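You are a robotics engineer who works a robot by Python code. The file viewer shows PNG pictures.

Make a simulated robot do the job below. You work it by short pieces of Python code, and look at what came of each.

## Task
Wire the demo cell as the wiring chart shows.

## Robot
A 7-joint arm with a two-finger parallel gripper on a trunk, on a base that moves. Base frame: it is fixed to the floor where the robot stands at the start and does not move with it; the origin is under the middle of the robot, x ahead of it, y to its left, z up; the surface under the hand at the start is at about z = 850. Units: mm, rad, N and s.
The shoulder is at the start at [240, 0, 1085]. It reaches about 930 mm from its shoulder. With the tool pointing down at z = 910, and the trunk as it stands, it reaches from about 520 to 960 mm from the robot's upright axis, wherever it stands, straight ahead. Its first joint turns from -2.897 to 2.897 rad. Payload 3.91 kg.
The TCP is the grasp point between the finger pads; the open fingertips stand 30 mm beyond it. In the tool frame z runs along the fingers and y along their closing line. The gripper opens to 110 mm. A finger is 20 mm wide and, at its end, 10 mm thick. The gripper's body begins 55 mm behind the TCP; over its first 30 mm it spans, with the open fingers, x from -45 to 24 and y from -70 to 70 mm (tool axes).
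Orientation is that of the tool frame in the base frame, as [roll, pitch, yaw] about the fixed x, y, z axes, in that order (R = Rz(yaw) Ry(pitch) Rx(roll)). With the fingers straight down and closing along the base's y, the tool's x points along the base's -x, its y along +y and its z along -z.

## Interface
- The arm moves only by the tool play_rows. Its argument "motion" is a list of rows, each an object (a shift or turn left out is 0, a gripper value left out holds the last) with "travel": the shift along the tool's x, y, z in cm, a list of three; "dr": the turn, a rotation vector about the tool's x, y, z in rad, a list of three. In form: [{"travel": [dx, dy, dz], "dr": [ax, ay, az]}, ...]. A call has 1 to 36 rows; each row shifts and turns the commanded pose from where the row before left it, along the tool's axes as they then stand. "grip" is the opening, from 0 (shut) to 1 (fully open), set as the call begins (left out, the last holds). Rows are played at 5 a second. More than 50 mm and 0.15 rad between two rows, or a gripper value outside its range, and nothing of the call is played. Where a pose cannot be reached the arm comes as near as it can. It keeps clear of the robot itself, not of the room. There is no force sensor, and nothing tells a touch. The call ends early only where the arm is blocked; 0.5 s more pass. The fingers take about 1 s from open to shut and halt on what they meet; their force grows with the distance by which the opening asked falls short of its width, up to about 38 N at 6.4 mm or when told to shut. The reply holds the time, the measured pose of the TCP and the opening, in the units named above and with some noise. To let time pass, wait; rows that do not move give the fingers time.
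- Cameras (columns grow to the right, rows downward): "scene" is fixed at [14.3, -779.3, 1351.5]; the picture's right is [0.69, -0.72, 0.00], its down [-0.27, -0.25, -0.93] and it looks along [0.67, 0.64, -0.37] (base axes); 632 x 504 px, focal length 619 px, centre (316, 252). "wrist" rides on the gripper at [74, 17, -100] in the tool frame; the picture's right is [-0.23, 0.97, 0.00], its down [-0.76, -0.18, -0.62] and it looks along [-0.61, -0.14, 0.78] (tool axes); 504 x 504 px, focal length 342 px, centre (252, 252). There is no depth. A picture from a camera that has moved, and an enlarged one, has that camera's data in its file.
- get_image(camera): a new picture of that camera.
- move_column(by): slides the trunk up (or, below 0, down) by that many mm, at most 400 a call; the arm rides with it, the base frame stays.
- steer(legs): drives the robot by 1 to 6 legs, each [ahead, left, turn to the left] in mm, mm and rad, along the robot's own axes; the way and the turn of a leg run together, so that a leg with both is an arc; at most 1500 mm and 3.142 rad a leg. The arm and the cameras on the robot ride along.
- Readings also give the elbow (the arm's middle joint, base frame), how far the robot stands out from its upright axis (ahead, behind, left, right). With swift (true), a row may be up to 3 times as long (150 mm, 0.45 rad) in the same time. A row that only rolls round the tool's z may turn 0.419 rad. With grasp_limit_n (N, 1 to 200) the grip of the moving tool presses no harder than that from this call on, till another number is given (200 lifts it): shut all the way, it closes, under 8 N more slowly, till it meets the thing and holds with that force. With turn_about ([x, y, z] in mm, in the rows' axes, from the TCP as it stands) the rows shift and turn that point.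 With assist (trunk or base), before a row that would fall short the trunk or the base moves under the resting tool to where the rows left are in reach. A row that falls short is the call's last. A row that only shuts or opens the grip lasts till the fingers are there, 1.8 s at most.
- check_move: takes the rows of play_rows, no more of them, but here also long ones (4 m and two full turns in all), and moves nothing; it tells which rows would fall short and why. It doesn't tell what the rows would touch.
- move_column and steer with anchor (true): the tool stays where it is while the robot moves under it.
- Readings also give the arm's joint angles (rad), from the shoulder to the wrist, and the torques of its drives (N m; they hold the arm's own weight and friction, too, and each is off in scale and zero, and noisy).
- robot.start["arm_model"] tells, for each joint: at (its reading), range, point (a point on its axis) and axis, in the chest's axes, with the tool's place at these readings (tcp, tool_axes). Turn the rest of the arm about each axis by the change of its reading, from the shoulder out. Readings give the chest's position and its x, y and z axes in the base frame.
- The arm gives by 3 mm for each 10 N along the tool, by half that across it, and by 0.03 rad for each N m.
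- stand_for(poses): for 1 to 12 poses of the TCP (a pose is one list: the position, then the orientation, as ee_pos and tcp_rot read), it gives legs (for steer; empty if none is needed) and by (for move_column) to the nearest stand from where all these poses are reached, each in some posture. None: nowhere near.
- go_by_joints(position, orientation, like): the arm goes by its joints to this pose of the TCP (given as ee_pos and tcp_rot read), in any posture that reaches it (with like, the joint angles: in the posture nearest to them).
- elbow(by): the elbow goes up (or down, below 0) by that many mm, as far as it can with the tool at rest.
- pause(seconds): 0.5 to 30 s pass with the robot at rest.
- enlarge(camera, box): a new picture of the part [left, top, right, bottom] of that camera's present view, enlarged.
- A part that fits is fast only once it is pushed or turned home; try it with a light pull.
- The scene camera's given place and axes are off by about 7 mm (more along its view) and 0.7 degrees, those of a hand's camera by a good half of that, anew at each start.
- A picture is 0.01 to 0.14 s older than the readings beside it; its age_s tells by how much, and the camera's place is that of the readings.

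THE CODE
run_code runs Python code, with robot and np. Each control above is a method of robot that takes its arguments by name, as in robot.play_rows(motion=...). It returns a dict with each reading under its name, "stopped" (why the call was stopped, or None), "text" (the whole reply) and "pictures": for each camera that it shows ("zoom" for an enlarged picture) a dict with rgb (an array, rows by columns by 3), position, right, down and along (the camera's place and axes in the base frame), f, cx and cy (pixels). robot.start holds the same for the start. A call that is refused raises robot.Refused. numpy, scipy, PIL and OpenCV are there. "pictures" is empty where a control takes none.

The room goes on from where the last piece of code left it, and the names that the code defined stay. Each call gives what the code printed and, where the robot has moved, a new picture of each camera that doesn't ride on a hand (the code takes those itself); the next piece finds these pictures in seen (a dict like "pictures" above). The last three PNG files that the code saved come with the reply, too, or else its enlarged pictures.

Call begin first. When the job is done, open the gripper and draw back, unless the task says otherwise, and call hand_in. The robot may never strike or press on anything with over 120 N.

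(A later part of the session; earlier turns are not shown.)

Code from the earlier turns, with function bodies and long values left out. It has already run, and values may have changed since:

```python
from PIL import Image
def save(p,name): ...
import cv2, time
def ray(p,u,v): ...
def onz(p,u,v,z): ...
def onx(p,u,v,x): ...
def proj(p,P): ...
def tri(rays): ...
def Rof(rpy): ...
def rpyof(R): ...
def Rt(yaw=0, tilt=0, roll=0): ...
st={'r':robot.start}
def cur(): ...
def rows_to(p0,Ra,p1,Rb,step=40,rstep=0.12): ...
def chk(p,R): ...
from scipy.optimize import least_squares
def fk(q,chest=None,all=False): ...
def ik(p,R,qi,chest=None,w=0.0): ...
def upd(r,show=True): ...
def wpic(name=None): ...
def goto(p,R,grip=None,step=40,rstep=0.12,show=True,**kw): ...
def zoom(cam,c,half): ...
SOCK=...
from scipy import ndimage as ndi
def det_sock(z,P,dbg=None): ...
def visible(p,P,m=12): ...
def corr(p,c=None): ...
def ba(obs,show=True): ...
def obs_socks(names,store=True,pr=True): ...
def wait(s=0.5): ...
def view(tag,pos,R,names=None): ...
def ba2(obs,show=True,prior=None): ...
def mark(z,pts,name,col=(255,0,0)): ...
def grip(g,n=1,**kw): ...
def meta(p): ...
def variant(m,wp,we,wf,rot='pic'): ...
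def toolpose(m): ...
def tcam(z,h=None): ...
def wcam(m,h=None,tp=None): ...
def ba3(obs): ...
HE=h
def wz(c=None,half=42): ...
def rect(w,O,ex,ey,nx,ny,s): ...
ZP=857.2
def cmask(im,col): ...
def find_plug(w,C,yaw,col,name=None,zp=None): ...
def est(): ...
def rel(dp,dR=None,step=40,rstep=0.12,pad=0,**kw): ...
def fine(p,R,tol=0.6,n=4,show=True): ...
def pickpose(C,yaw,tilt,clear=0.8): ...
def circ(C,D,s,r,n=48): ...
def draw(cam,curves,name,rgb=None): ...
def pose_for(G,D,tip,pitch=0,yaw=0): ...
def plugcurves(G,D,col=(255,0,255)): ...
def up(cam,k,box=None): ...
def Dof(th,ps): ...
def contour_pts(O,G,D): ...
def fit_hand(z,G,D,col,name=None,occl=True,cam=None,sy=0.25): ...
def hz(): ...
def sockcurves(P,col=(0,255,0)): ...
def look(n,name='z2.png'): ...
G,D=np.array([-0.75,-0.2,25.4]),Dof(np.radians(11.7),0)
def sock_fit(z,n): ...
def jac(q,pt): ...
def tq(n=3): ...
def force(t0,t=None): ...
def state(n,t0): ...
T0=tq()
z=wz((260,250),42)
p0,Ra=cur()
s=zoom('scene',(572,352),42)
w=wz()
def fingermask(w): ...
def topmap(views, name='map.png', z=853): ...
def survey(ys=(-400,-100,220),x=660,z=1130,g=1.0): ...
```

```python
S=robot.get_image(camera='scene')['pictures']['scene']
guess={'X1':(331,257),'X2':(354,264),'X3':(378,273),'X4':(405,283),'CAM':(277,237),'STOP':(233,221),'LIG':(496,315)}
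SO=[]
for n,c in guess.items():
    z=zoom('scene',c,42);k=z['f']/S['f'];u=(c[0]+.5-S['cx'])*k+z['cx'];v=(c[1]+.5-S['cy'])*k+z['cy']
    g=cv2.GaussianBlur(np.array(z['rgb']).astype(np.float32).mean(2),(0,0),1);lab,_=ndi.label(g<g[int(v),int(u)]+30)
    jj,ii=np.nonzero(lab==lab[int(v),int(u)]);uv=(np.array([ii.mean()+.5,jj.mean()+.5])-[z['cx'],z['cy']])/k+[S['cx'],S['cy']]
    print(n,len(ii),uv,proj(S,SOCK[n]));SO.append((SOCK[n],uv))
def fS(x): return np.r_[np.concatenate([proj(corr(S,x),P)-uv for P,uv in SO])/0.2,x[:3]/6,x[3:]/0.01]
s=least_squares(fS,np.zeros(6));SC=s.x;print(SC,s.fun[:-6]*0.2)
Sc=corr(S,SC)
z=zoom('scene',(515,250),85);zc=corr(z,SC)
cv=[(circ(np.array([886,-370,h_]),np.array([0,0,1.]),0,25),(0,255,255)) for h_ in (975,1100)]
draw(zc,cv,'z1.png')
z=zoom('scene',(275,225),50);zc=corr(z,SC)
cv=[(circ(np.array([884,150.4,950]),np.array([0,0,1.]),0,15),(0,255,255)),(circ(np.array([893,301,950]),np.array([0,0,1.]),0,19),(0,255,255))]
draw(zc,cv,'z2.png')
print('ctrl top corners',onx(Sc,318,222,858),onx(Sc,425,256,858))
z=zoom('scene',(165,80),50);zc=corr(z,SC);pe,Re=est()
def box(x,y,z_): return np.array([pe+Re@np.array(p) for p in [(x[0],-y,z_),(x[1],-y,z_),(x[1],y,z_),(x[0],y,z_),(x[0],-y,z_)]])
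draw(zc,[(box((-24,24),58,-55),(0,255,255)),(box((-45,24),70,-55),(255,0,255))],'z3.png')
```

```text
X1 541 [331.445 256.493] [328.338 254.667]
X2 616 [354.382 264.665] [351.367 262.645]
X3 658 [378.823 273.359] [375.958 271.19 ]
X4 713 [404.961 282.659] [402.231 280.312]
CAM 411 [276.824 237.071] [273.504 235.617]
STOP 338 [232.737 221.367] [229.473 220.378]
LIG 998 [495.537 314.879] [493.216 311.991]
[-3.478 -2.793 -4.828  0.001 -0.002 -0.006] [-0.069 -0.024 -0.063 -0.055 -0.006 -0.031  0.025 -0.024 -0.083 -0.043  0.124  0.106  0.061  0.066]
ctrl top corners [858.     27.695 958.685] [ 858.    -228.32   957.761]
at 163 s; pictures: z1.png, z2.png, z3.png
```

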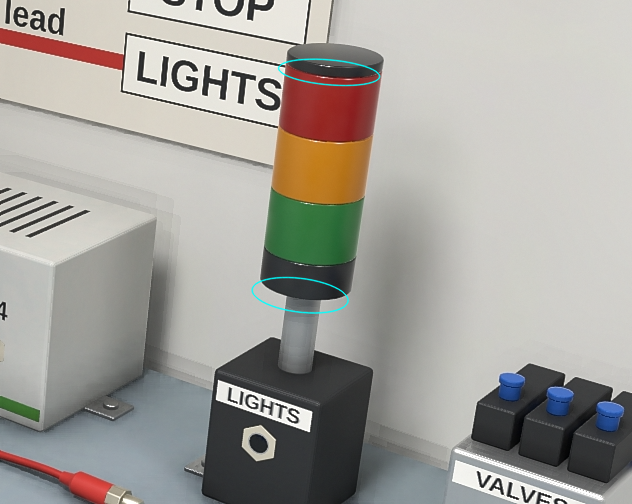

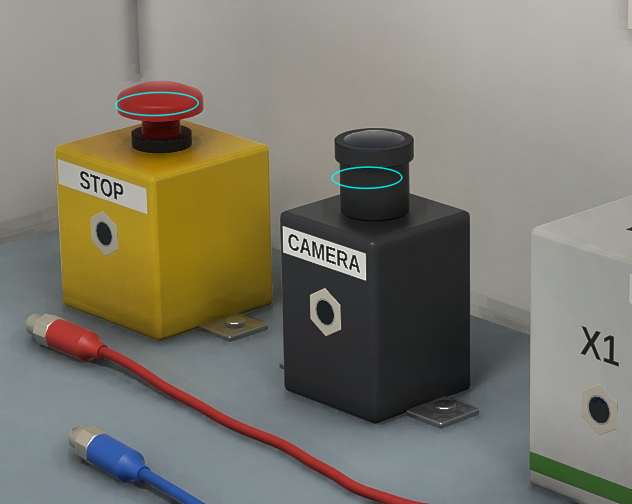

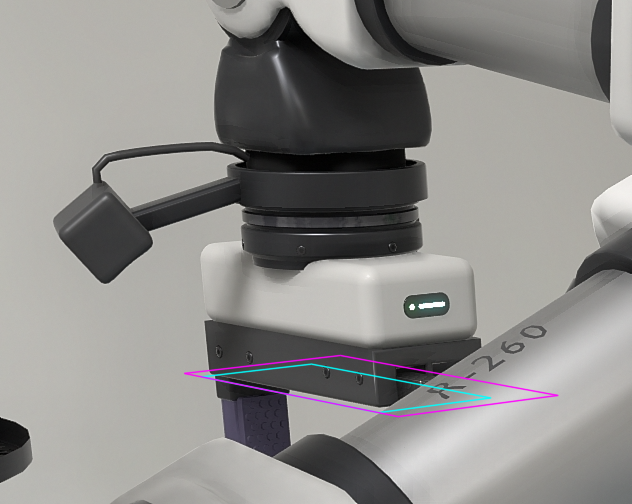

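```python
def blank(z):
    z=dict(z);im=np.ascontiguousarray(np.array(z['rgb']).astype(np.uint8)).copy();g=st['r']['grip_width'];t=tcam(z)
    for sg in(1,-1):
        pts=np.array([[a,sg*(g/2+b),c] for a in(-11,11) for b,c in((-1,31),(12,31),(18,8),(20,-55),(-1,-55))])
        cv2.fillConvexPoly(im,cv2.convexHull(proj(t,pts).astype(np.float32)).astype(np.int32),(128,128,128))
    z['rgb']=im;return z
def locate(col,C,yaw,half=60,name='z1.png'):
    w=wz();z=blank(wz(proj(w,[C[0],C[1],ZP]),half));return find_plug(z,C,yaw,col,name),z
def above(col,C,yaw,tilt,h=75):
    pp,Rp=pickpose([C[0],C[1],ZP],yaw,tilt)
    goto(pp+[0,0,h],Rp,grip=0.33,step=35,rstep=0.1);wait(0.8)
    (C,yaw),z=locate(col,C,yaw,70);save(wz(),'w.png');return C,yaw
def down(col,C,yaw,tilt):
    pp,Rp=pickpose(C,yaw,tilt)
    goto(pp+[0,0,20],Rp,step=20);fine(pp+[0,0,20],Rp,tol=1.0,n=1,show=False)
    (C2,yaw2),z=locate(col,C,yaw)
    assert np.linalg.norm(C2-C)<3.5 and abs(yaw2-yaw)<4
    pp,Rp=pickpose(C2,yaw2,tilt);pe,Re=est()
    rel(pp-pe+[0,0,2],Rp@Re.T,step=8);pe,Re=fine(pp,Rp,tol=0.8,n=3)
    return C2,yaw2
def close(col,C,yaw,lift=30):
    global G,D
    pe,Re=est();G=Re.T@(C-pe);D=Re.T@np.array([np.cos(np.radians(yaw)),np.sin(np.radians(yaw)),0]);print('pre',G,np.degrees(np.arctan2(D[2],-D[0])),np.degrees(np.arcsin(D[1])))
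    G[1]=0;D[1]=0;D/=np.linalg.norm(D)
    grip(0.0,grasp_limit_n=20);wait(0.5);grip(0.0,grasp_limit_n=200);wait(0.5)
    rel((0,0,lift),step=12);wait(0.6);print('grip',st['r']['grip_width'])
    return fit_hand(hz(),G,D,col,'z2.png')
goto((670,60,1020),Rt(50,10),grip=0.33)
C,yaw=above('green',(686,-11),90,10)
```

```text
t 164.8 pos [ 670.3   59.  1022.1] err [ 0.3 -1.   2.1] rerr [-0.001 -0.001  0.003] g 36.2 q [0.763, 1.667, -1.367, 2.213, 1.672, -1.531, 0.592] elb [577.1, -320.8, 1180.0]
t 166.7 pos [686.3 -15.4 954.9] err [ 0.3   -0.013 -2.181] rerr [-0.004  0.005 -0.001] g 36.2 q [0.965, 1.496, -1.489, 2.18, 1.621, -1.52, -0.356] elb [527.4, -373.0, 1117.9]
plug [683.035 -12.14  857.2  ] yaw 89.08 width 13.90
at 167 s; pictures: scene, z1.png, w.png
```

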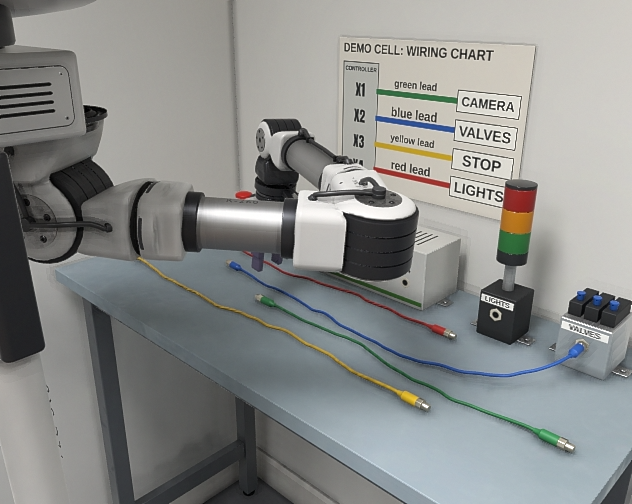

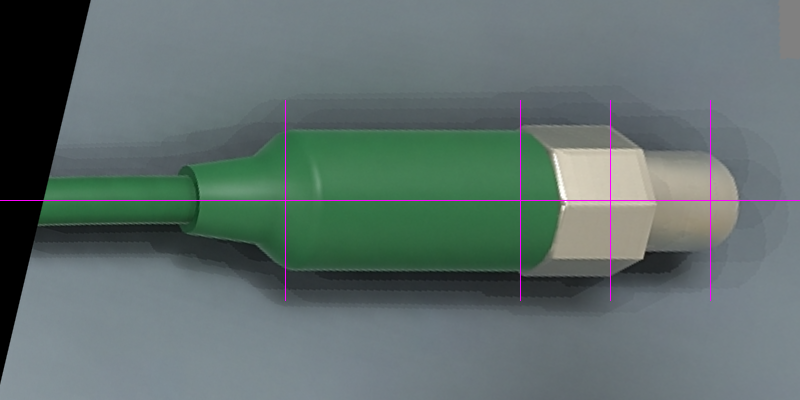

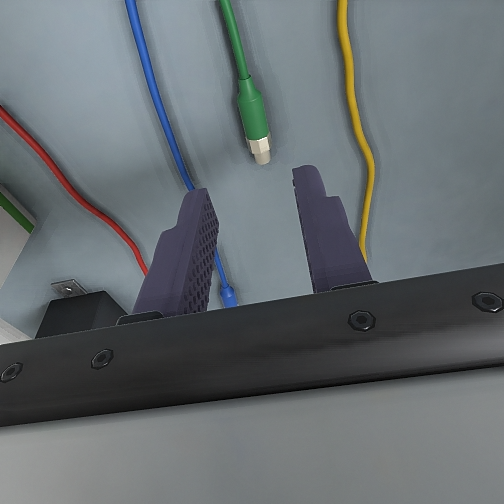

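```python
C,yaw=down('green',C,yaw,10)
Gf,Df=close('green',C,yaw,lift=20)
pp,Rp=pickpose([695,360,ZP],90,10)
goto(pp+[0,0,20],Rp,step=20);wait(0.5);save(wz(),'w.png')
```

```text
t 168.5 pos [683.7 -16.8 901.8] err [ 0.735 -0.273 -0.281] rerr [-0.001  0.007  0.006] g 36.2 q [0.984, 1.422, -1.606, 2.185, 1.494, -1.468, -0.36] elb [519.7, -377.0, 1087.7]
plug [683.241 -12.741 857.2  ] yaw 88.63 width 14.00
   fine err [ 0.099 -0.205  2.736] [-0.755 -5.711 -2.265]
   fine err [0.866 0.644 0.555] [-0.914 -5.846 -2.496]
   fine err [-0.146  0.152 -0.298] [ 5.774  1.197 -1.311]
pre [ 0.238 -0.177 24.944] 10.329150472165372 0.07490489308711396
grip 12.6
G [-0.867 -0.275 26.021] pitch 8.65 yaw 0.32 tip [-31.811  -0.1    30.729] sd [0.291 0.079 0.488 0.397 0.13 ] res [0.49, 0.57, 0.34, 0.36, 0.24, 1.6]
t 182.8 pos [694.4 355.  901.6] err [-0.6   -0.613 -0.481] rerr [-0.003  0.004 -0.001] g 12.6 q [-0.072, 1.44, -1.504, 1.471, 1.445, -1.452, -0.037] elb [646.7, -38.3, 1088.1]
at 184 s; pictures: scene, z1.png, z2.png, w.png
```

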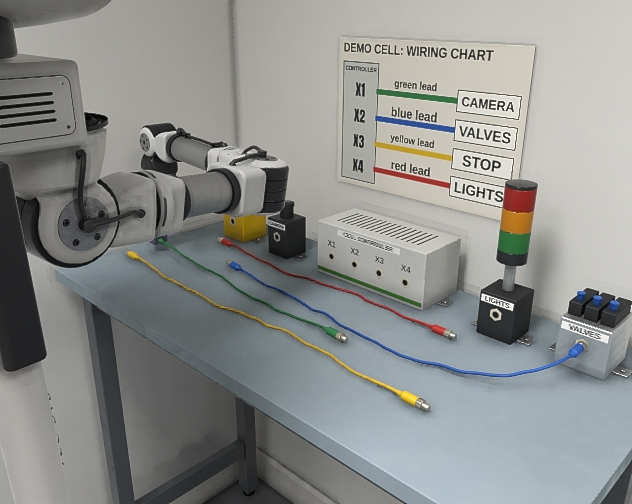

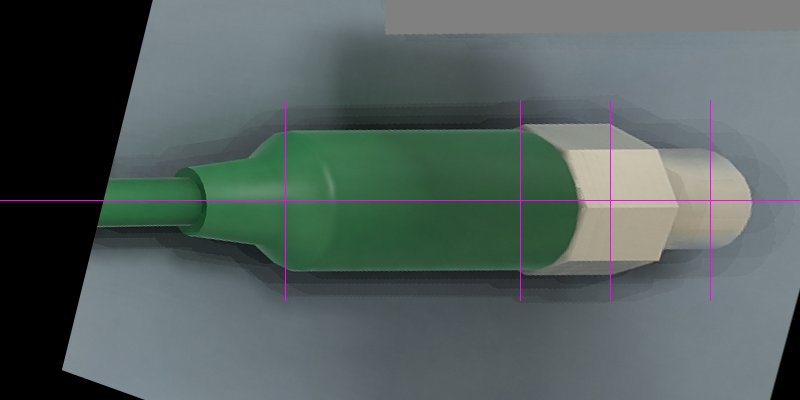

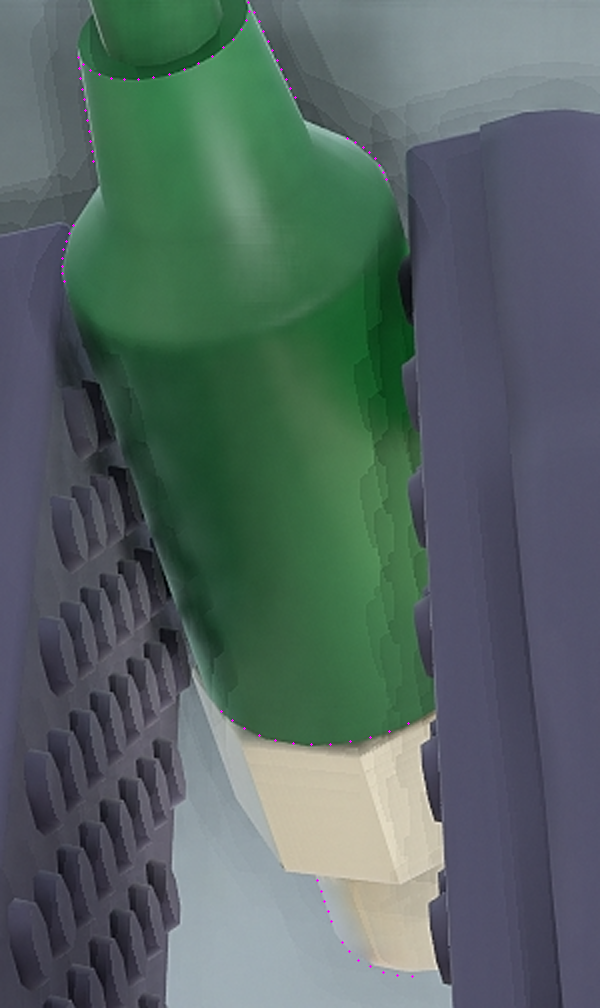

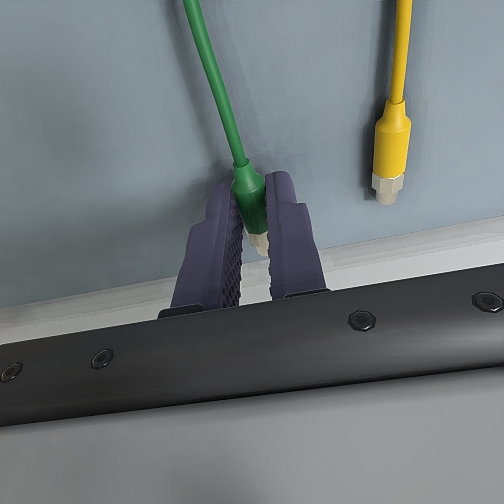

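```python
def place(dz=None):
    pe,Re=est();h=(pe+Re@G)[2]-ZP
    rel((0,0,-(h-0.3)),step=8);wait(0.5);pe,Re=est();print('placed at',pe+Re@G,'yaw',np.degrees(np.arctan2((Re@D)[1],(Re@D)[0])))
    grip(0.33);wait(0.4);rel((0,0,70),step=20)
place()
print(onz(Sc,331,332,ZP),onz(Sc,346,339,ZP))
goto((680,100,1000),Rt(20,10))
goto((680,-100,990),Rt(-60,10))
C,yaw=above('green',onz(Sc,331,332,ZP),-90,10)
```

```text
placed at [694.602 360.669 858.239] yaw 89.97328048973645
Traceback (most recent call last):
  File "code42", line 6, in <module>
    place()
    ~~~~~^^
  File "code42", line 5, in place
    grip(0.33);wait(0.4);rel((0,0,70),step=20)
               ~~~~^^^^^
  File "code13", line 16, in wait
    def wait(s=0.5): return upd(robot.pause(seconds=s),show=False)
                                ~~~~~~~~~~~^^^^^^^^^^^
Refused: 0.4 is not a number from 0.5 to 30
at 186 s; pictures: scene
```

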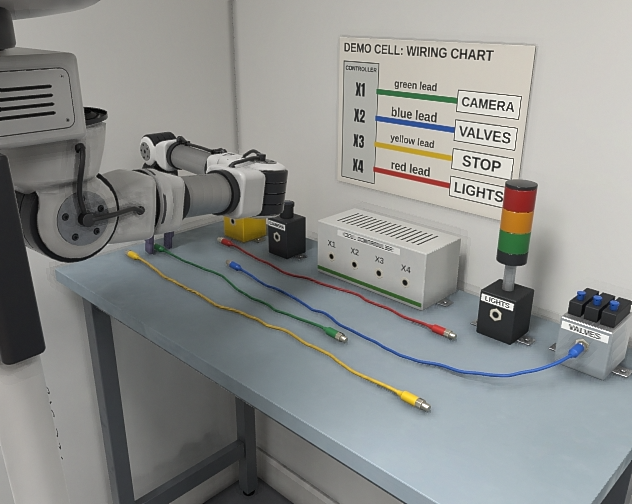

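```python
def wait(s=0.5): return upd(robot.pause(seconds=max(0.5,s)),show=False)
wait();print(st['r']['grip_width']);rel((0,0,70),step=20)
print(onz(Sc,331,332,ZP),onz(Sc,346,339,ZP))
goto((680,100,1000),Rt(20,10))
goto((680,-100,990),Rt(-60,10))
C,yaw=above('green',onz(Sc,331,332,ZP),-90,10)
```

```text
35.8
[ 680.531 -172.428  857.2  ] [ 680.377 -205.567  857.2  ]
t 190.3 pos [679.8  99.1 999.1] err [-0.2 -0.9 -0.9] rerr [ 0.003 -0.001 -0.003] g 35.8 q [0.579, 1.538, -1.372, 2.159, 1.485, -1.695, 1.211] elb [615.1, -267.4, 1131.1]
t 193.4 pos [680.4 -98.4 992.6] err [0.4 1.6 2.6] rerr [-0.008 -0.004  0.002] g 35.8 q [1.051, 1.67, -1.449, 2.257, 1.583, -1.719, 2.246] elb [503.0, -393.6, 1180.3]
t 195.0 pos [ 679.6 -169.5  957.7] err [-0.931 -1.459  0.619] rerr [ 0.003  0.005 -0.001] g 35.8 q [1.196, 1.627, -1.536, 2.203, 1.55, -1.716, 2.573] elb [463.2, -420.2, 1156.6]
plug [ 679.137 -177.968  857.2  ] yaw -93.96 width 13.70
at 196 s; pictures: scene, z1.png, w.png
```

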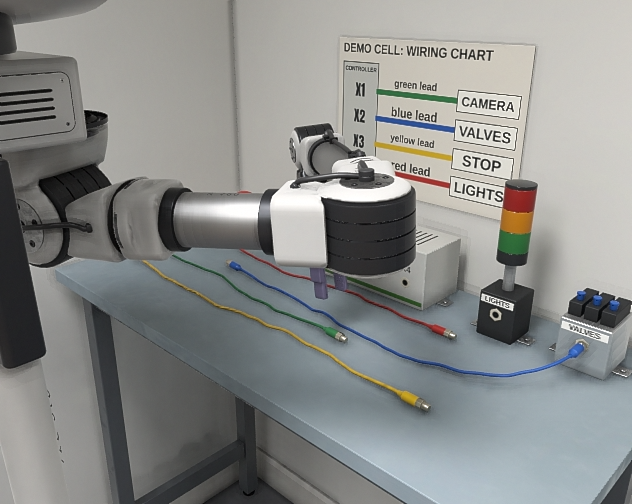

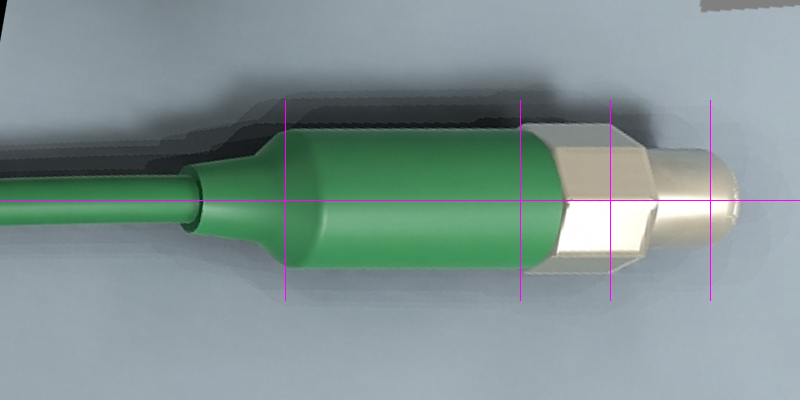

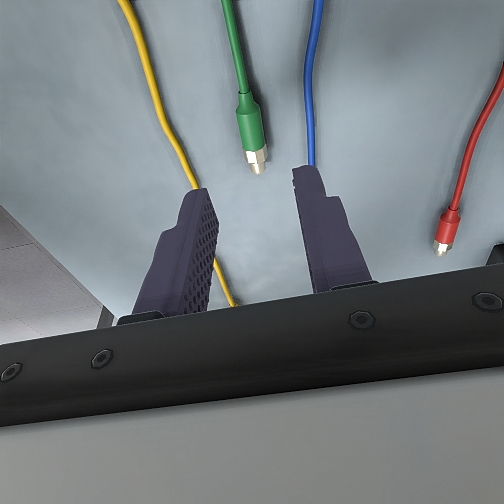

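```python
C,yaw=down('green',C,yaw,10)
Gf,Df=close('green',C,yaw,lift=45)
pp,Rp=pickpose([670,-100,ZP],-55,10);goto(pp+[0,0,55],Rp,step=12,rstep=0.08)
pp,Rp=pickpose([675,-15,ZP],-35,10);goto(pp+[0,0,45],Rp,step=12,rstep=0.08);wait(0.5);save(wz(),'w.png')
```

```text
t 196.8 pos [ 679.3 -172.3  900.2] err [-0.14   1.291 -1.881] rerr [ 0.002 -0.003  0.003] g 35.8 q [1.199, 1.574, -1.656, 2.199, 1.438, -1.649, 2.639] elb [458.9, -418.6, 1128.0]
plug [ 679.833 -178.016  857.2  ] yaw -93.93 width 13.80
   fine err [-0.737  0.443  2.176] [ 1.802 -3.599  3.509]
   fine err [ 0.295 -0.122 -0.213] [ 2.014 -3.154  2.575]
pre [ 0.008 -0.388 25.036] 9.872302075397352 -0.14732094472265875
grip 12.9
G [-0.424 -0.226 26.461] pitch 8.73 yaw 0.75 tip [-31.358   0.184  31.211] sd [0.316 0.083 0.538 0.438 0.148] res [1.39, 0.49, 0.52, 0.5, 0.57, 1.9]
t 209.5 pos [667.9 -95.9 938.3] err [0.416 0.506 1.219] rerr [-0.002  0.003 -0.001] g 12.9 q [1.066, 1.613, -1.564, 2.314, 1.468, -1.651, 2.203] elb [497.1, -394.7, 1146.1]
t 211.5 pos [671.5 -13.2 926.9] err [ 0.094 -0.716 -0.181] rerr [-0.001 -0.005 -0.001] g 12.9 q [0.845, 1.621, -1.573, 2.288, 1.449, -1.618, 2.054] elb [559.7, -345.3, 1136.9]
at 212 s; pictures: scene, z1.png, z2.png, w.png
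```

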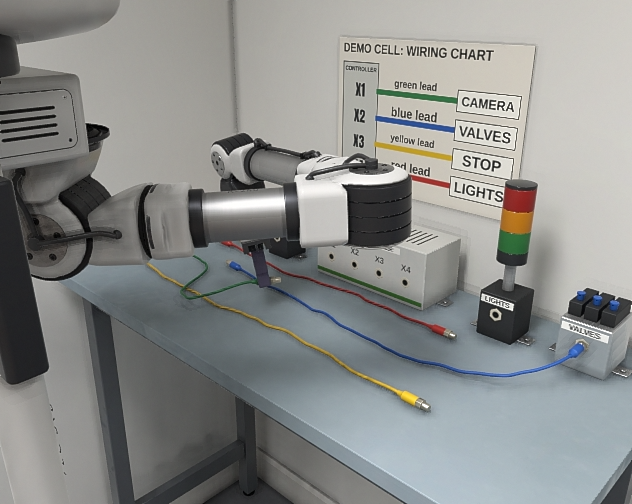

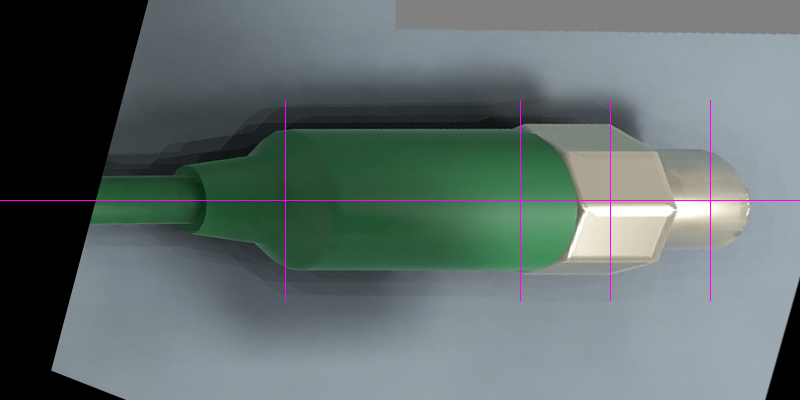

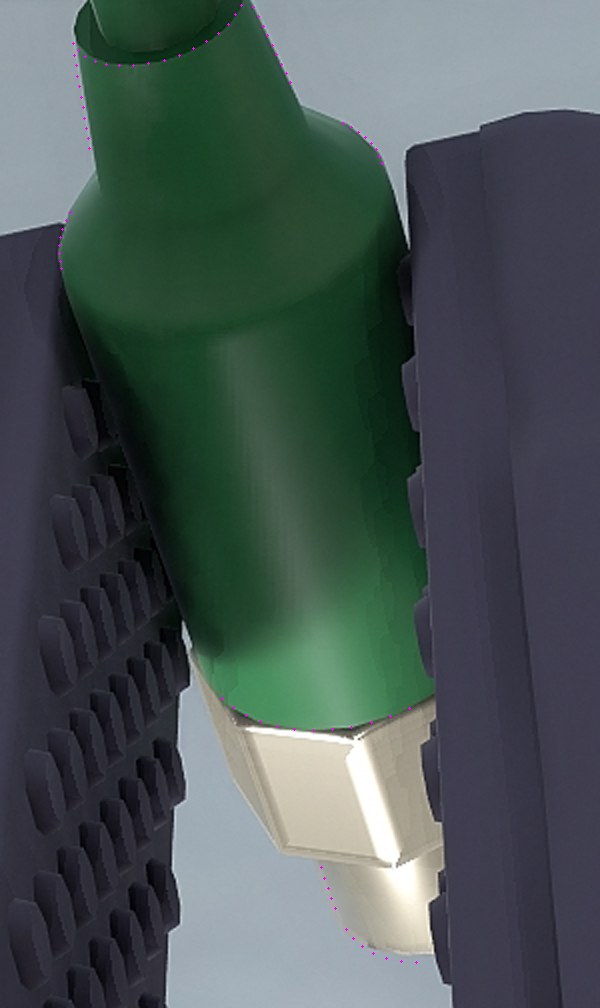

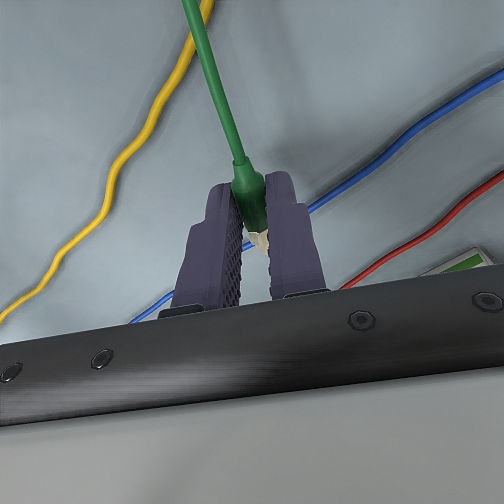

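```python
place()
goto((740,-180,1000),Rt(-70,10))
C,yaw=above('red',(814,-295),-90,10,h=90)
```

```text
placed at [674.182 -15.002 857.204] yaw -35.137135288942105
t 218.4 pos [ 740.5 -180.7  998.2] err [ 0.5 -0.7 -1.8] rerr [ 0.002  0.    -0.003] g 36.1 q [1.136, 1.707, -1.449, 2.021, 1.599, -1.709, 2.107] elb [475.2, -407.2, 1177.1]
t 219.7 pos [ 813.  -290.5  972.6] err [-1.     0.113  0.519] rerr [0.003 0.002 0.002] g 36.1 q [1.115, 1.66, -1.539, 1.639, 1.511, -1.682, 2.084] elb [486.1, -405.5, 1164.7]
plug [ 810.752 -298.104  857.2  ] yaw -91.11 width 14.30
at 220 s; pictures: scene, z1.png, w.png
```

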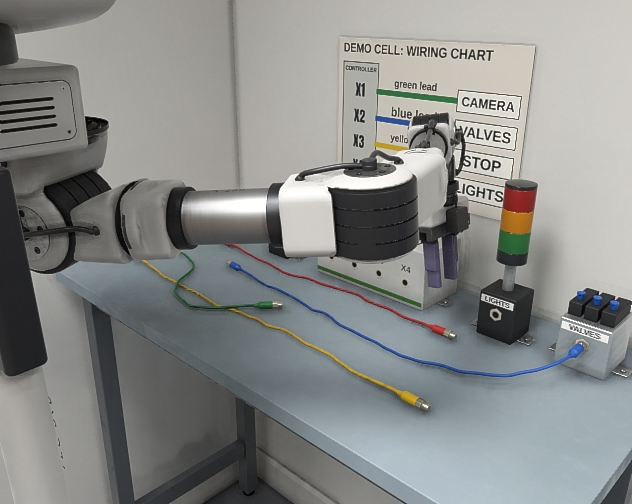

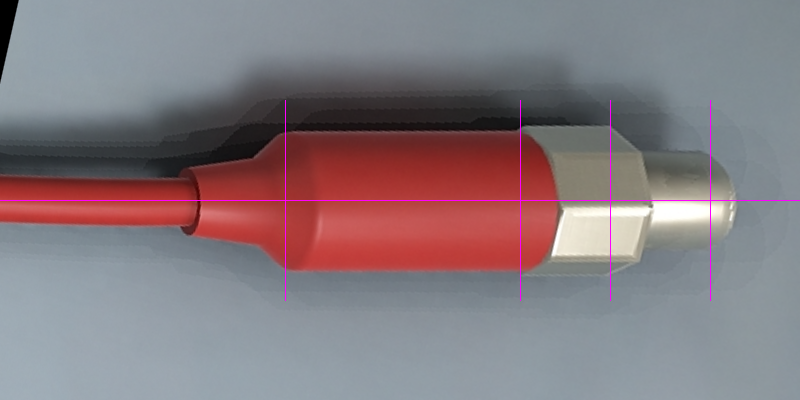

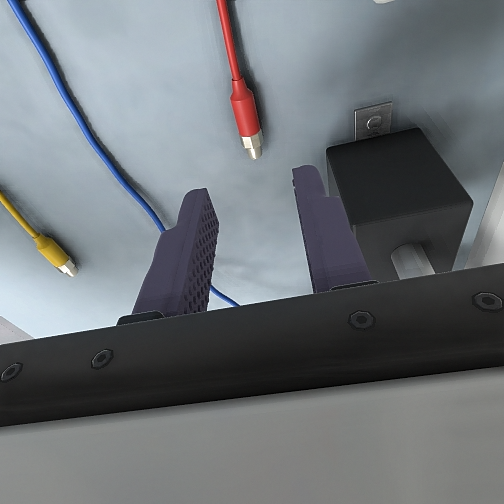

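```python
C,yaw=down('red',C,yaw,10)
Gf,Df=close('red',C,yaw,lift=25)
pp,Rp=pickpose([770,-310,ZP],-95,10);goto(pp+[0,0,40],Rp,step=15,rstep=0.08)
pp,Rp=pickpose([700,-465,ZP],-105,10);goto(pp+[0,0,45],Rp,step=15,rstep=0.08);wait(0.5);save(wz(),'w.png')
```

```text
t 221.7 pos [ 811.4 -292.3  902.3] err [0.563 1.418 0.219] rerr [-0.    -0.001 -0.003] g 36.1 q [1.117, 1.557, -1.642, 1.641, 1.405, -1.59, 2.122] elb [481.3, -407.7, 1130.9]
plug [ 811.345 -298.092  857.2  ] yaw -91.79 width 14.30
   fine err [ 0.125 -0.238  1.752] [ 0.436  1.825 -0.118]
   fine err [-0.529 -0.692 -0.276] [ 0.781  2.205 -0.229]
pre [ 0.632  0.563 24.869] 9.959227187598094 0.013075278490884202
grip 13.0
G [-0.594 -0.265 26.615] pitch 8.63 yaw 0.46 tip [-31.539  -0.014  31.313] sd [0.342 0.096 0.573 0.45  0.145] res [1.48, 0.6, 0.32, 0.28, 0.21, 2.04]
t 233.0 pos [ 769.1 -306.8  921.9] err [-1.282 -1.17  -0.181] rerr [-0.001 -0.003 -0.004] g 13.0 q [1.237, 1.559, -1.609, 1.784, 1.408, -1.637, 2.208] elb [446.4, -426.7, 1137.0]
t 235.8 pos [ 700.8 -461.5  926.4] err [-0.335 -0.738 -0.681] rerr [ 0.001 -0.001  0.   ] g 13.0 q [1.515, 1.562, -1.597, 1.696, 1.401, -1.62, 2.011] elb [350.1, -455.0, 1138.7]
at 236 s; pictures: scene, z1.png, z2.png, w.png
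```

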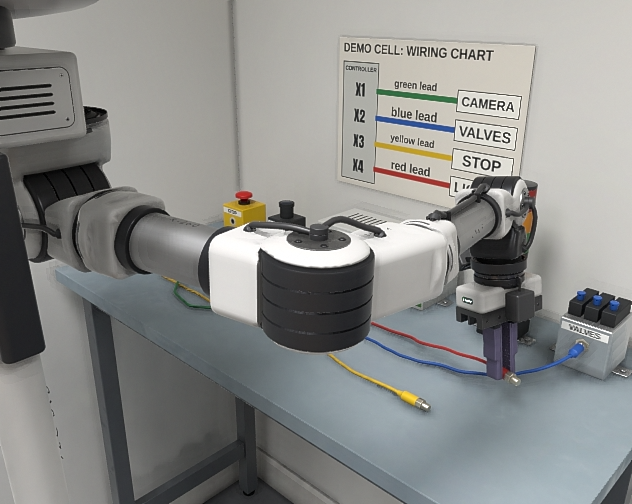

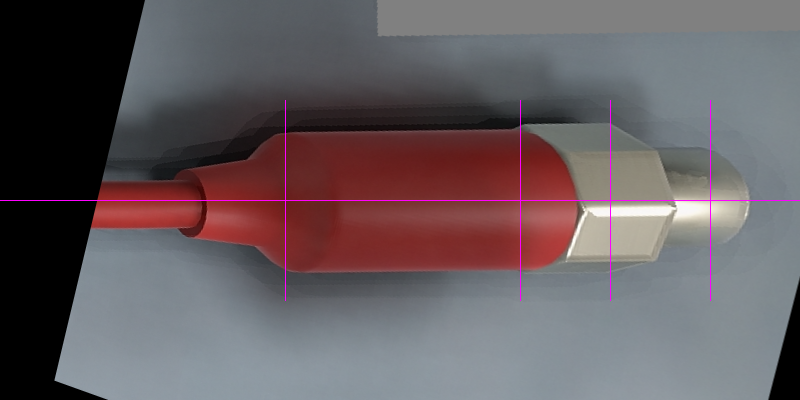

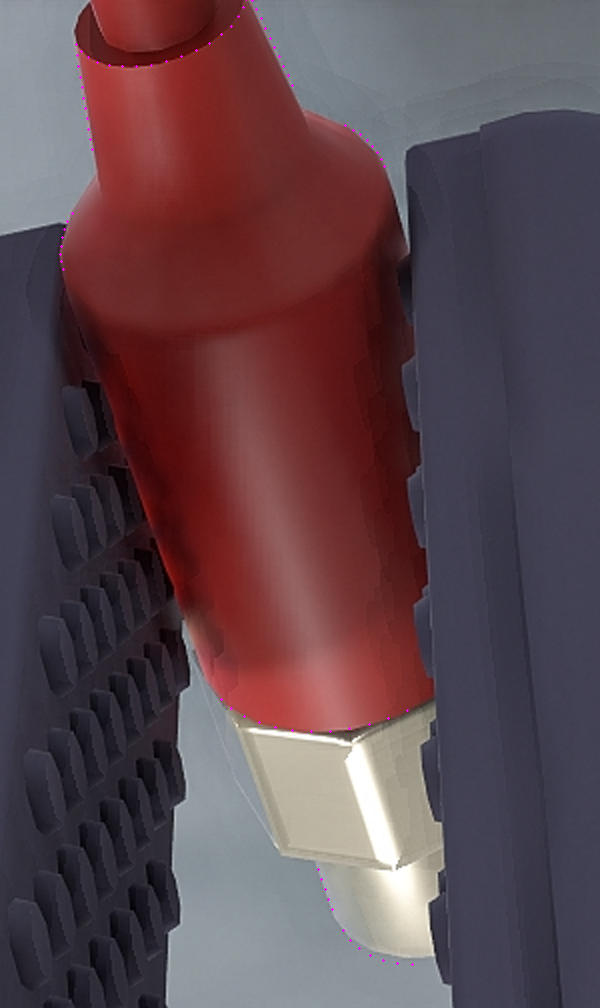

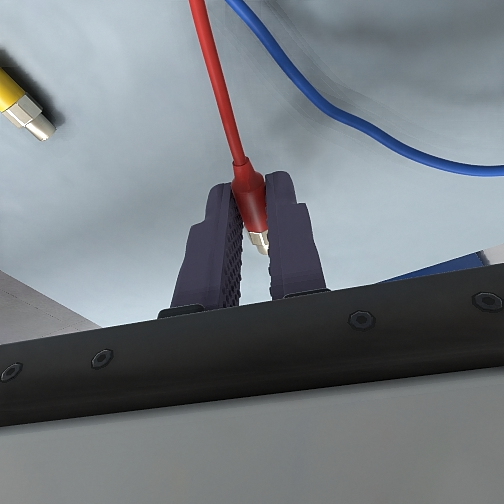

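```python
place()
C,yaw=above('red',(700,-465),-105,23)
```

```text
placed at [ 701.799 -463.028  857.303] yaw -104.92353325860967
t 242.1 pos [ 704.7 -454.2  956.9] err [ 1.94   0.5   -0.422] rerr [-0.     0.001 -0.   ] g 36.0 q [1.456, 1.628, -1.606, 1.765, 1.281, -1.742, 2.117] elb [373.0, -450.9, 1161.2]
plug [ 704.028 -464.744  857.2  ] yaw -105.77 width 13.90
at 243 s; pictures: scene, z1.png, w.png
```

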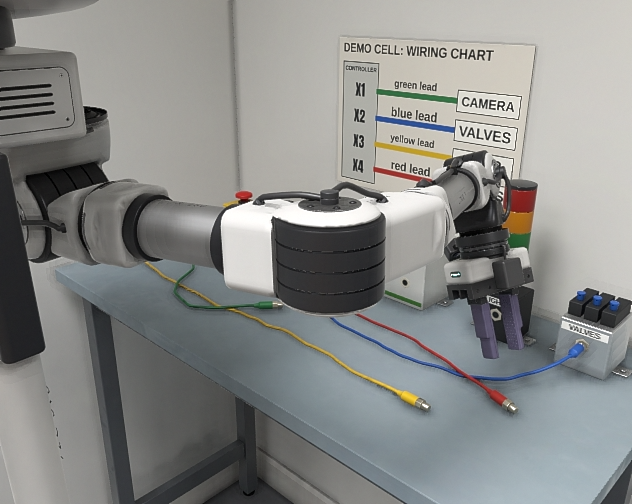

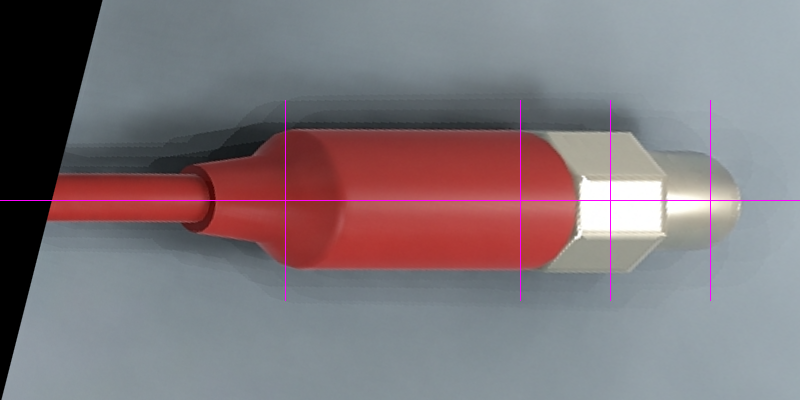

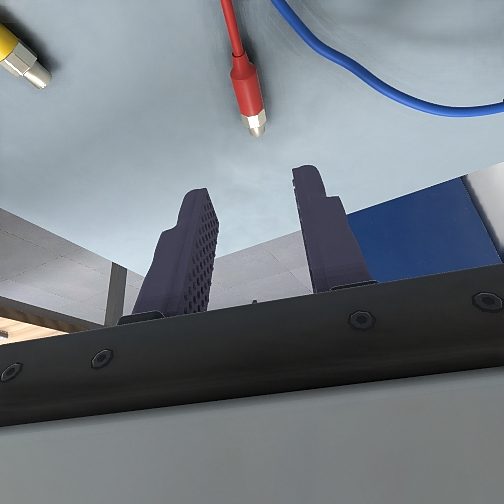

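```python
C,yaw=down('red',C,yaw,21)
Gf,Df=close('red',C,yaw,lift=45)
def blend(Gf,Df):
    # fit has a small bias along the line of sight (checked on the table views)
    los=Gf-HE[:3];los/=np.linalg.norm(los)
    th=np.arctan2(Df[2],-Df[0])+np.radians(0.7)
    return Gf-los*1.1,Dof(th,np.arcsin(Df[1])*0.5)
print('pre',G,D);G,D=blend(Gf,Df);print(G,D)
goto((720,-430,930),Rt(-60,21),step=15,rstep=0.08)
pt,Rr=pose_for(G,D,SOCK['LIG']+[-50,0,3]);goto(pt,Rr,step=15,rstep=0.08);wait(0.7)
Gf,Df=fit_hand(hz(),G,D,'red','z2.png');G,D=blend(Gf,Df)
save(wz(),'w.png');save(zoom('scene',(480,270),85),'z1.png')
```

```text
t 244.0 pos [ 705.8 -456.   903.8] err [-0.857 -0.562  1.409] rerr [ 0.004  0.001 -0.002] g 36.0 q [1.454, 1.536, -1.658, 1.731, 1.216, -1.686, 2.124] elb [370.3, -454.7, 1124.4]
plug [ 703.131 -465.559  857.2  ] yaw -105.95 width 14.00
   fine err [0.726 0.588 0.987] [2.027 0.465 2.968]
   fine err [-0.075 -0.145  0.386] [-1.784 -4.551 -3.268]
pre [ 0.301 -0.061 27.286] 21.027121158093383 0.18715617830494816
grip 12.5
G [-0.897 -0.262 29.382] pitch 21.33 yaw 0.88 tip [-30.05    0.22   40.765] sd [0.358 0.099 0.611 0.326 0.198] res [1.02, 0.54, 0.27, 0.39, 1.41, 1.52]
pre [ 0.301  0.    27.286] [-0.933  0.     0.359]
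[-0.366 -0.137 28.427] [-0.927  0.008  0.375]
t 256.6 pos [ 720.  -432.3  931.2] err [ 0.  -2.3  1.2] rerr [-0.005  0.003  0.001] g 11.8 q [1.559, 1.569, -1.62, 1.909, 1.189, -1.47, 1.424] elb [333.2, -458.5, 1137.1]
t 259.8 pos [ 765.7 -370.8  924.2] err [-0.093 -0.139  0.029] rerr [-0.001  0.001 -0.004] g 12.1 q [1.55, 1.51, -1.6, 1.89, 1.367, -1.204, 0.37] elb [337.9, -456.9, 1119.0]
G [-0.808 -0.398 29.426] pitch 21.56 yaw -0.07 tip [-29.919  -0.437  40.926] sd [0.335 0.092 0.577 0.298 0.161] res [1.06, 0.26, 0.33, 0.2, 1.62, 0.97]
at 260 s; pictures: scene, z2.png, w.png, z1.png
```

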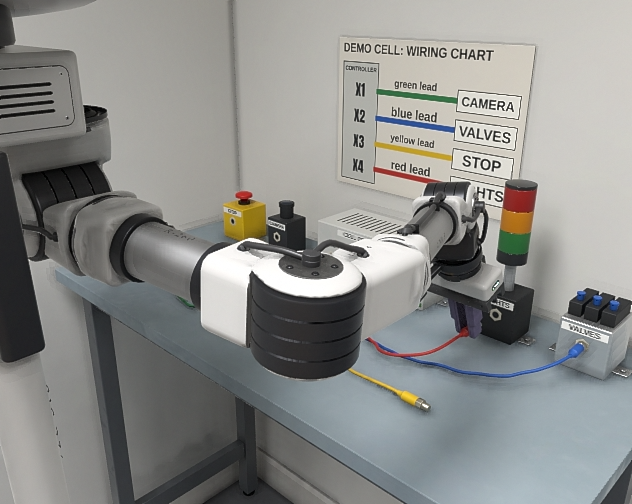

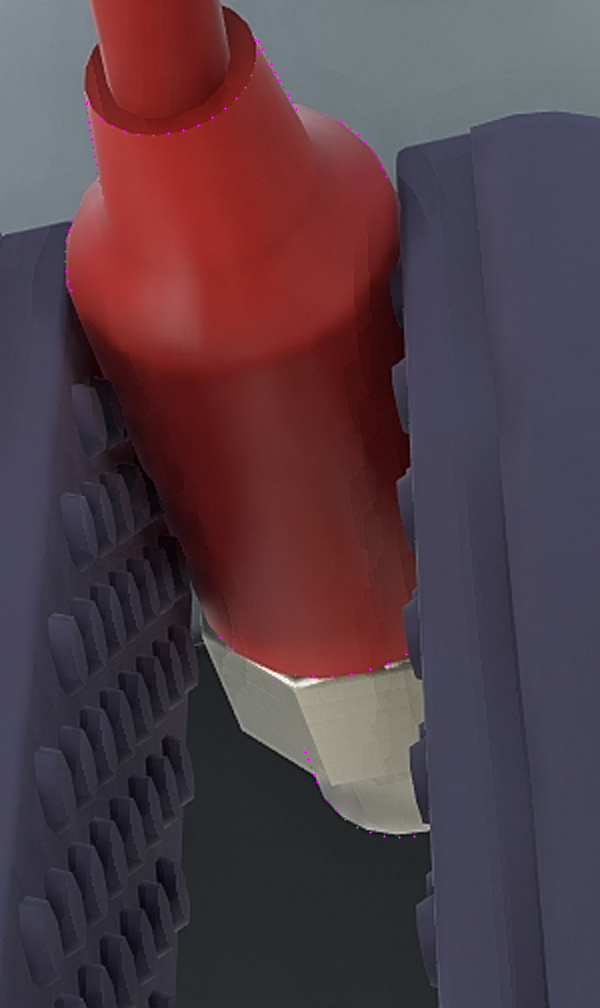

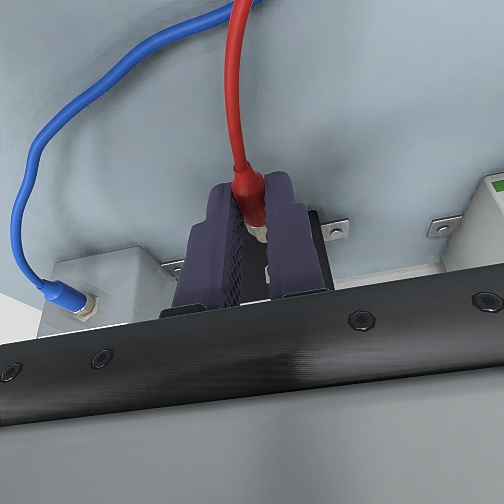

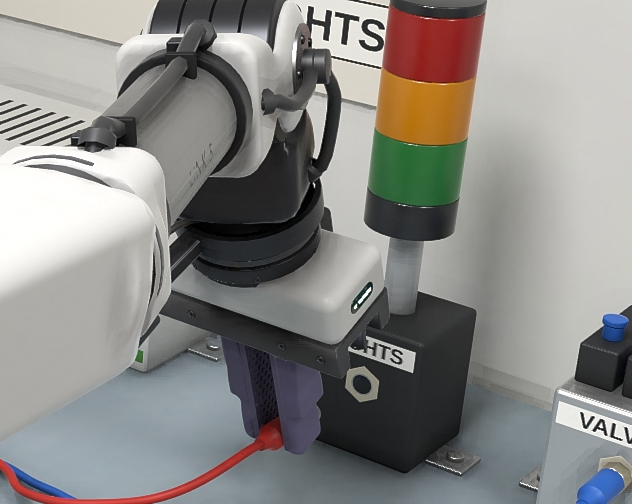

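```python
def approach(n):
    pt,Rr=pose_for(G,D,SOCK[n]+[-13,0,-0.5])
    goto(pt,Rr,step=10,show=False);fine(pt,Rr,tol=1.0,n=1,show=False)
    z,e,em=look(n,None)
    rel((-7.5-e[0],-e[1],-e[2]),step=4);wait(0.8);z,e,em=look(n,'z1.png')
    if max(abs(e[1]),abs(e[2]))>0.7:
        rel((-5.5-e[0],-e[1],-e[2]),step=4);wait(0.8);z,e,em=look(n,'z1.png')
    return e
e=approach('LIG')
save(zoom('scene',(480,270),85),'z2.png')
```

```text
socket seen at [ 0.    -0.445 -0.496] n 31 res 0.05
tip-sock(map) [-13.817  -0.345  -1.232] tip-sock(seen) [-13.817   0.1    -0.736] dir [ 1.     0.002 -0.007] grip 12.1
socket seen at [ 0.    -0.293 -0.233] n 23 res 0.20
tip-sock(map) [-6.95  -0.149 -0.034] tip-sock(seen) [-6.95   0.144  0.2  ] dir [ 1.     0.003 -0.006] grip 12.1
at 265 s; pictures: scene, z1.png, z2.png
```

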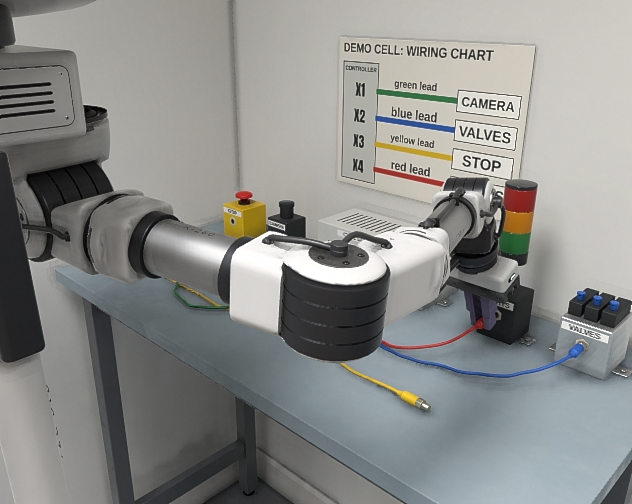

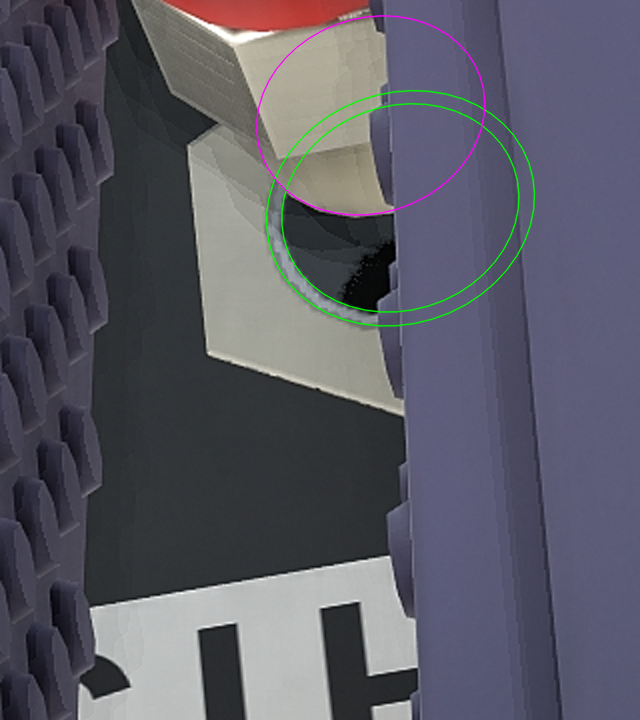

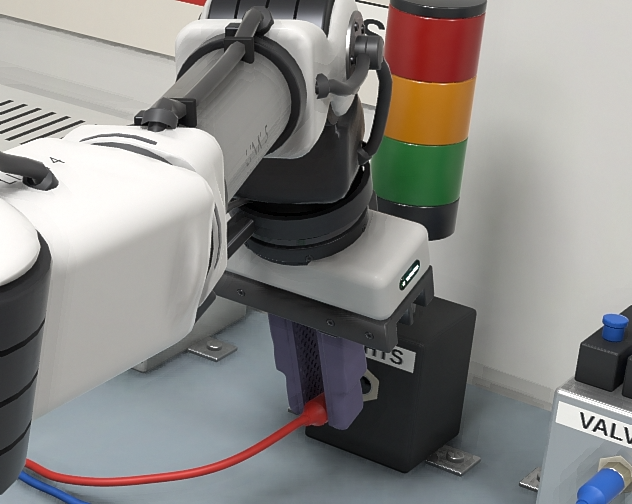

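```python
def push(n,col,e):
    global T0
    T0=tq(2);rel((1.5-e[0]+0.5,0,0),step=3);wait(0.6);e,F=state(n,T0);look(n,'z1.png')
    for i in range(12):
        if F[0]>9 and e[0]<3: print('MISS?');return False
        rel((3,0,0),step=3);wait(0.6);e,F=state(n,T0)
        if F[0]>(22 if e[0]>9.3 else 30): break
    save(wz((260,240),42),'z2.png');fit_hand(hz(),G,D,col)
    return e[0]>9.3
ok=push('LIG','red',e);print(ok)
```

```text
tip-sock [ 2.261 -0.091 -0.761] dir [ 1.     0.003 -0.01 ] F [ 0.383 -0.382  1.944] grip 12.1
socket seen at [ 0.    -0.05   0.075] n 12 res 0.05
tip-sock(map) [ 2.261 -0.091 -0.761] tip-sock(seen) [ 2.261 -0.042 -0.836] dir [ 1.     0.003 -0.01 ] grip 12.1
  tip-sock [ 3.481 -0.025 -0.627] dir [ 1.     0.004 -0.015] F [ 4.065 -1.057  1.583] grip 12.5
  tip-sock [ 5.016 -0.044 -0.665] dir [ 1.     0.005 -0.018] F [ 6.497 -1.43   2.423] grip 12.5
  tip-sock [ 5.996 -0.541 -1.067] dir [ 1.     0.004 -0.024] F [11.144 -1.786  1.775] grip 12.5
  tip-sock [ 9.885 -0.263 -0.863] dir [ 1.     0.008 -0.022] F [ 9.345 -2.667  2.211] grip 12.5
  tip-sock [10.594 -0.411 -1.462] dir [ 1.     0.001 -0.023] F [17.203 -3.505  1.515] grip 12.5
  tip-sock [10.82   0.158 -1.871] dir [ 1.     0.002 -0.03 ] F [23.464 -3.766  2.234] grip 12.5
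G [-0.111 -0.204 28.244] pitch 21.95 yaw 0.14 tip [-29.142  -0.127  39.944] sd [0.315 0.088 0.544 0.277 0.161] res [0.16, 0.63, 0.26, 0.33, 1.19, 0.95]
True
at 274 s; pictures: scene, z1.png, z2.png
```

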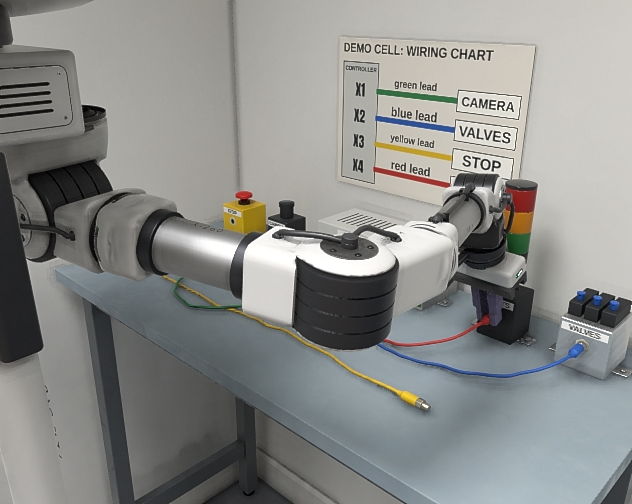

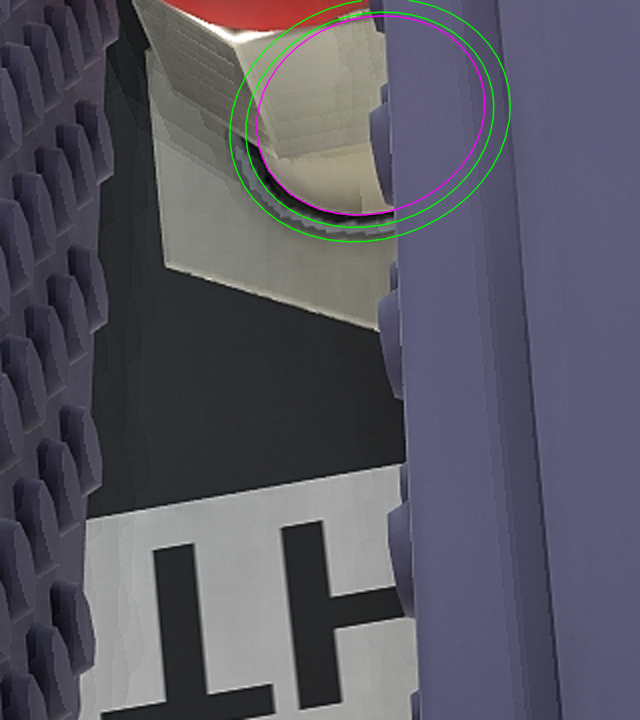

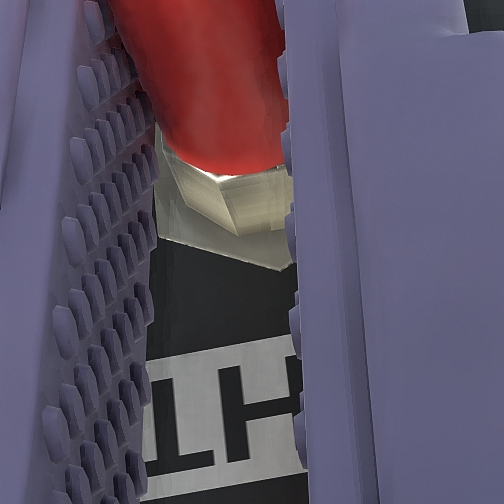

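```python
def release(n):
    rel((-7,0,0),step=4);wait(0.6);e,F=state(n,T0)
    for i in range(6):
        rel((-2,0,0));wait(0.6);e,F=state(n,T0)
        if F[0]<-3.5 or e[0]<9: break
    print('HELD' if e[0]>9.3 else 'CAME OUT')
    if e[0]<=9.3: return False
    rel((min(3.5,-F[0]*0.5),0,0));wait(0.5)
    grip(0.33);wait(0.5);print(st['r']['grip_width'])
    p0,Ra=cur();rel(-Ra[:,2]*45+[-8,0,0],step=15);return True
if release('LIG'):
    p0,Ra=cur();goto(p0+[-50,0,40],Ra)
    save(zoom('scene',(490,320),42),'z1.png')
    V=survey(ys=(-380,-100,200),x=620,z=1130)
```

```text
tip-sock [11.275 -0.284 -1.056] dir [ 1.     0.002 -0.011] F [ 6.396 -2.561  2.33 ] grip 12.5
  tip-sock [11.02  -0.23  -0.748] dir [ 1.     0.001 -0.006] F [ 2.179 -1.937  2.592] grip 12.5
  tip-sock [10.726 -0.197 -0.499] dir [1. 0. 0.] F [-5.089 -1.353  2.841] grip 12.5
HELD
36.0
t 281.9 pos [ 753.1 -369.9 1003.5] err [1.8 2.3 0.7] rerr [ 0.    -0.002  0.   ] g 36.0 q [1.576, 1.555, -1.438, 1.923, 1.466, -1.333, 0.354] elb [329.9, -459.2, 1146.0]
at 289 s; pictures: scene, z1.png, map.png
```

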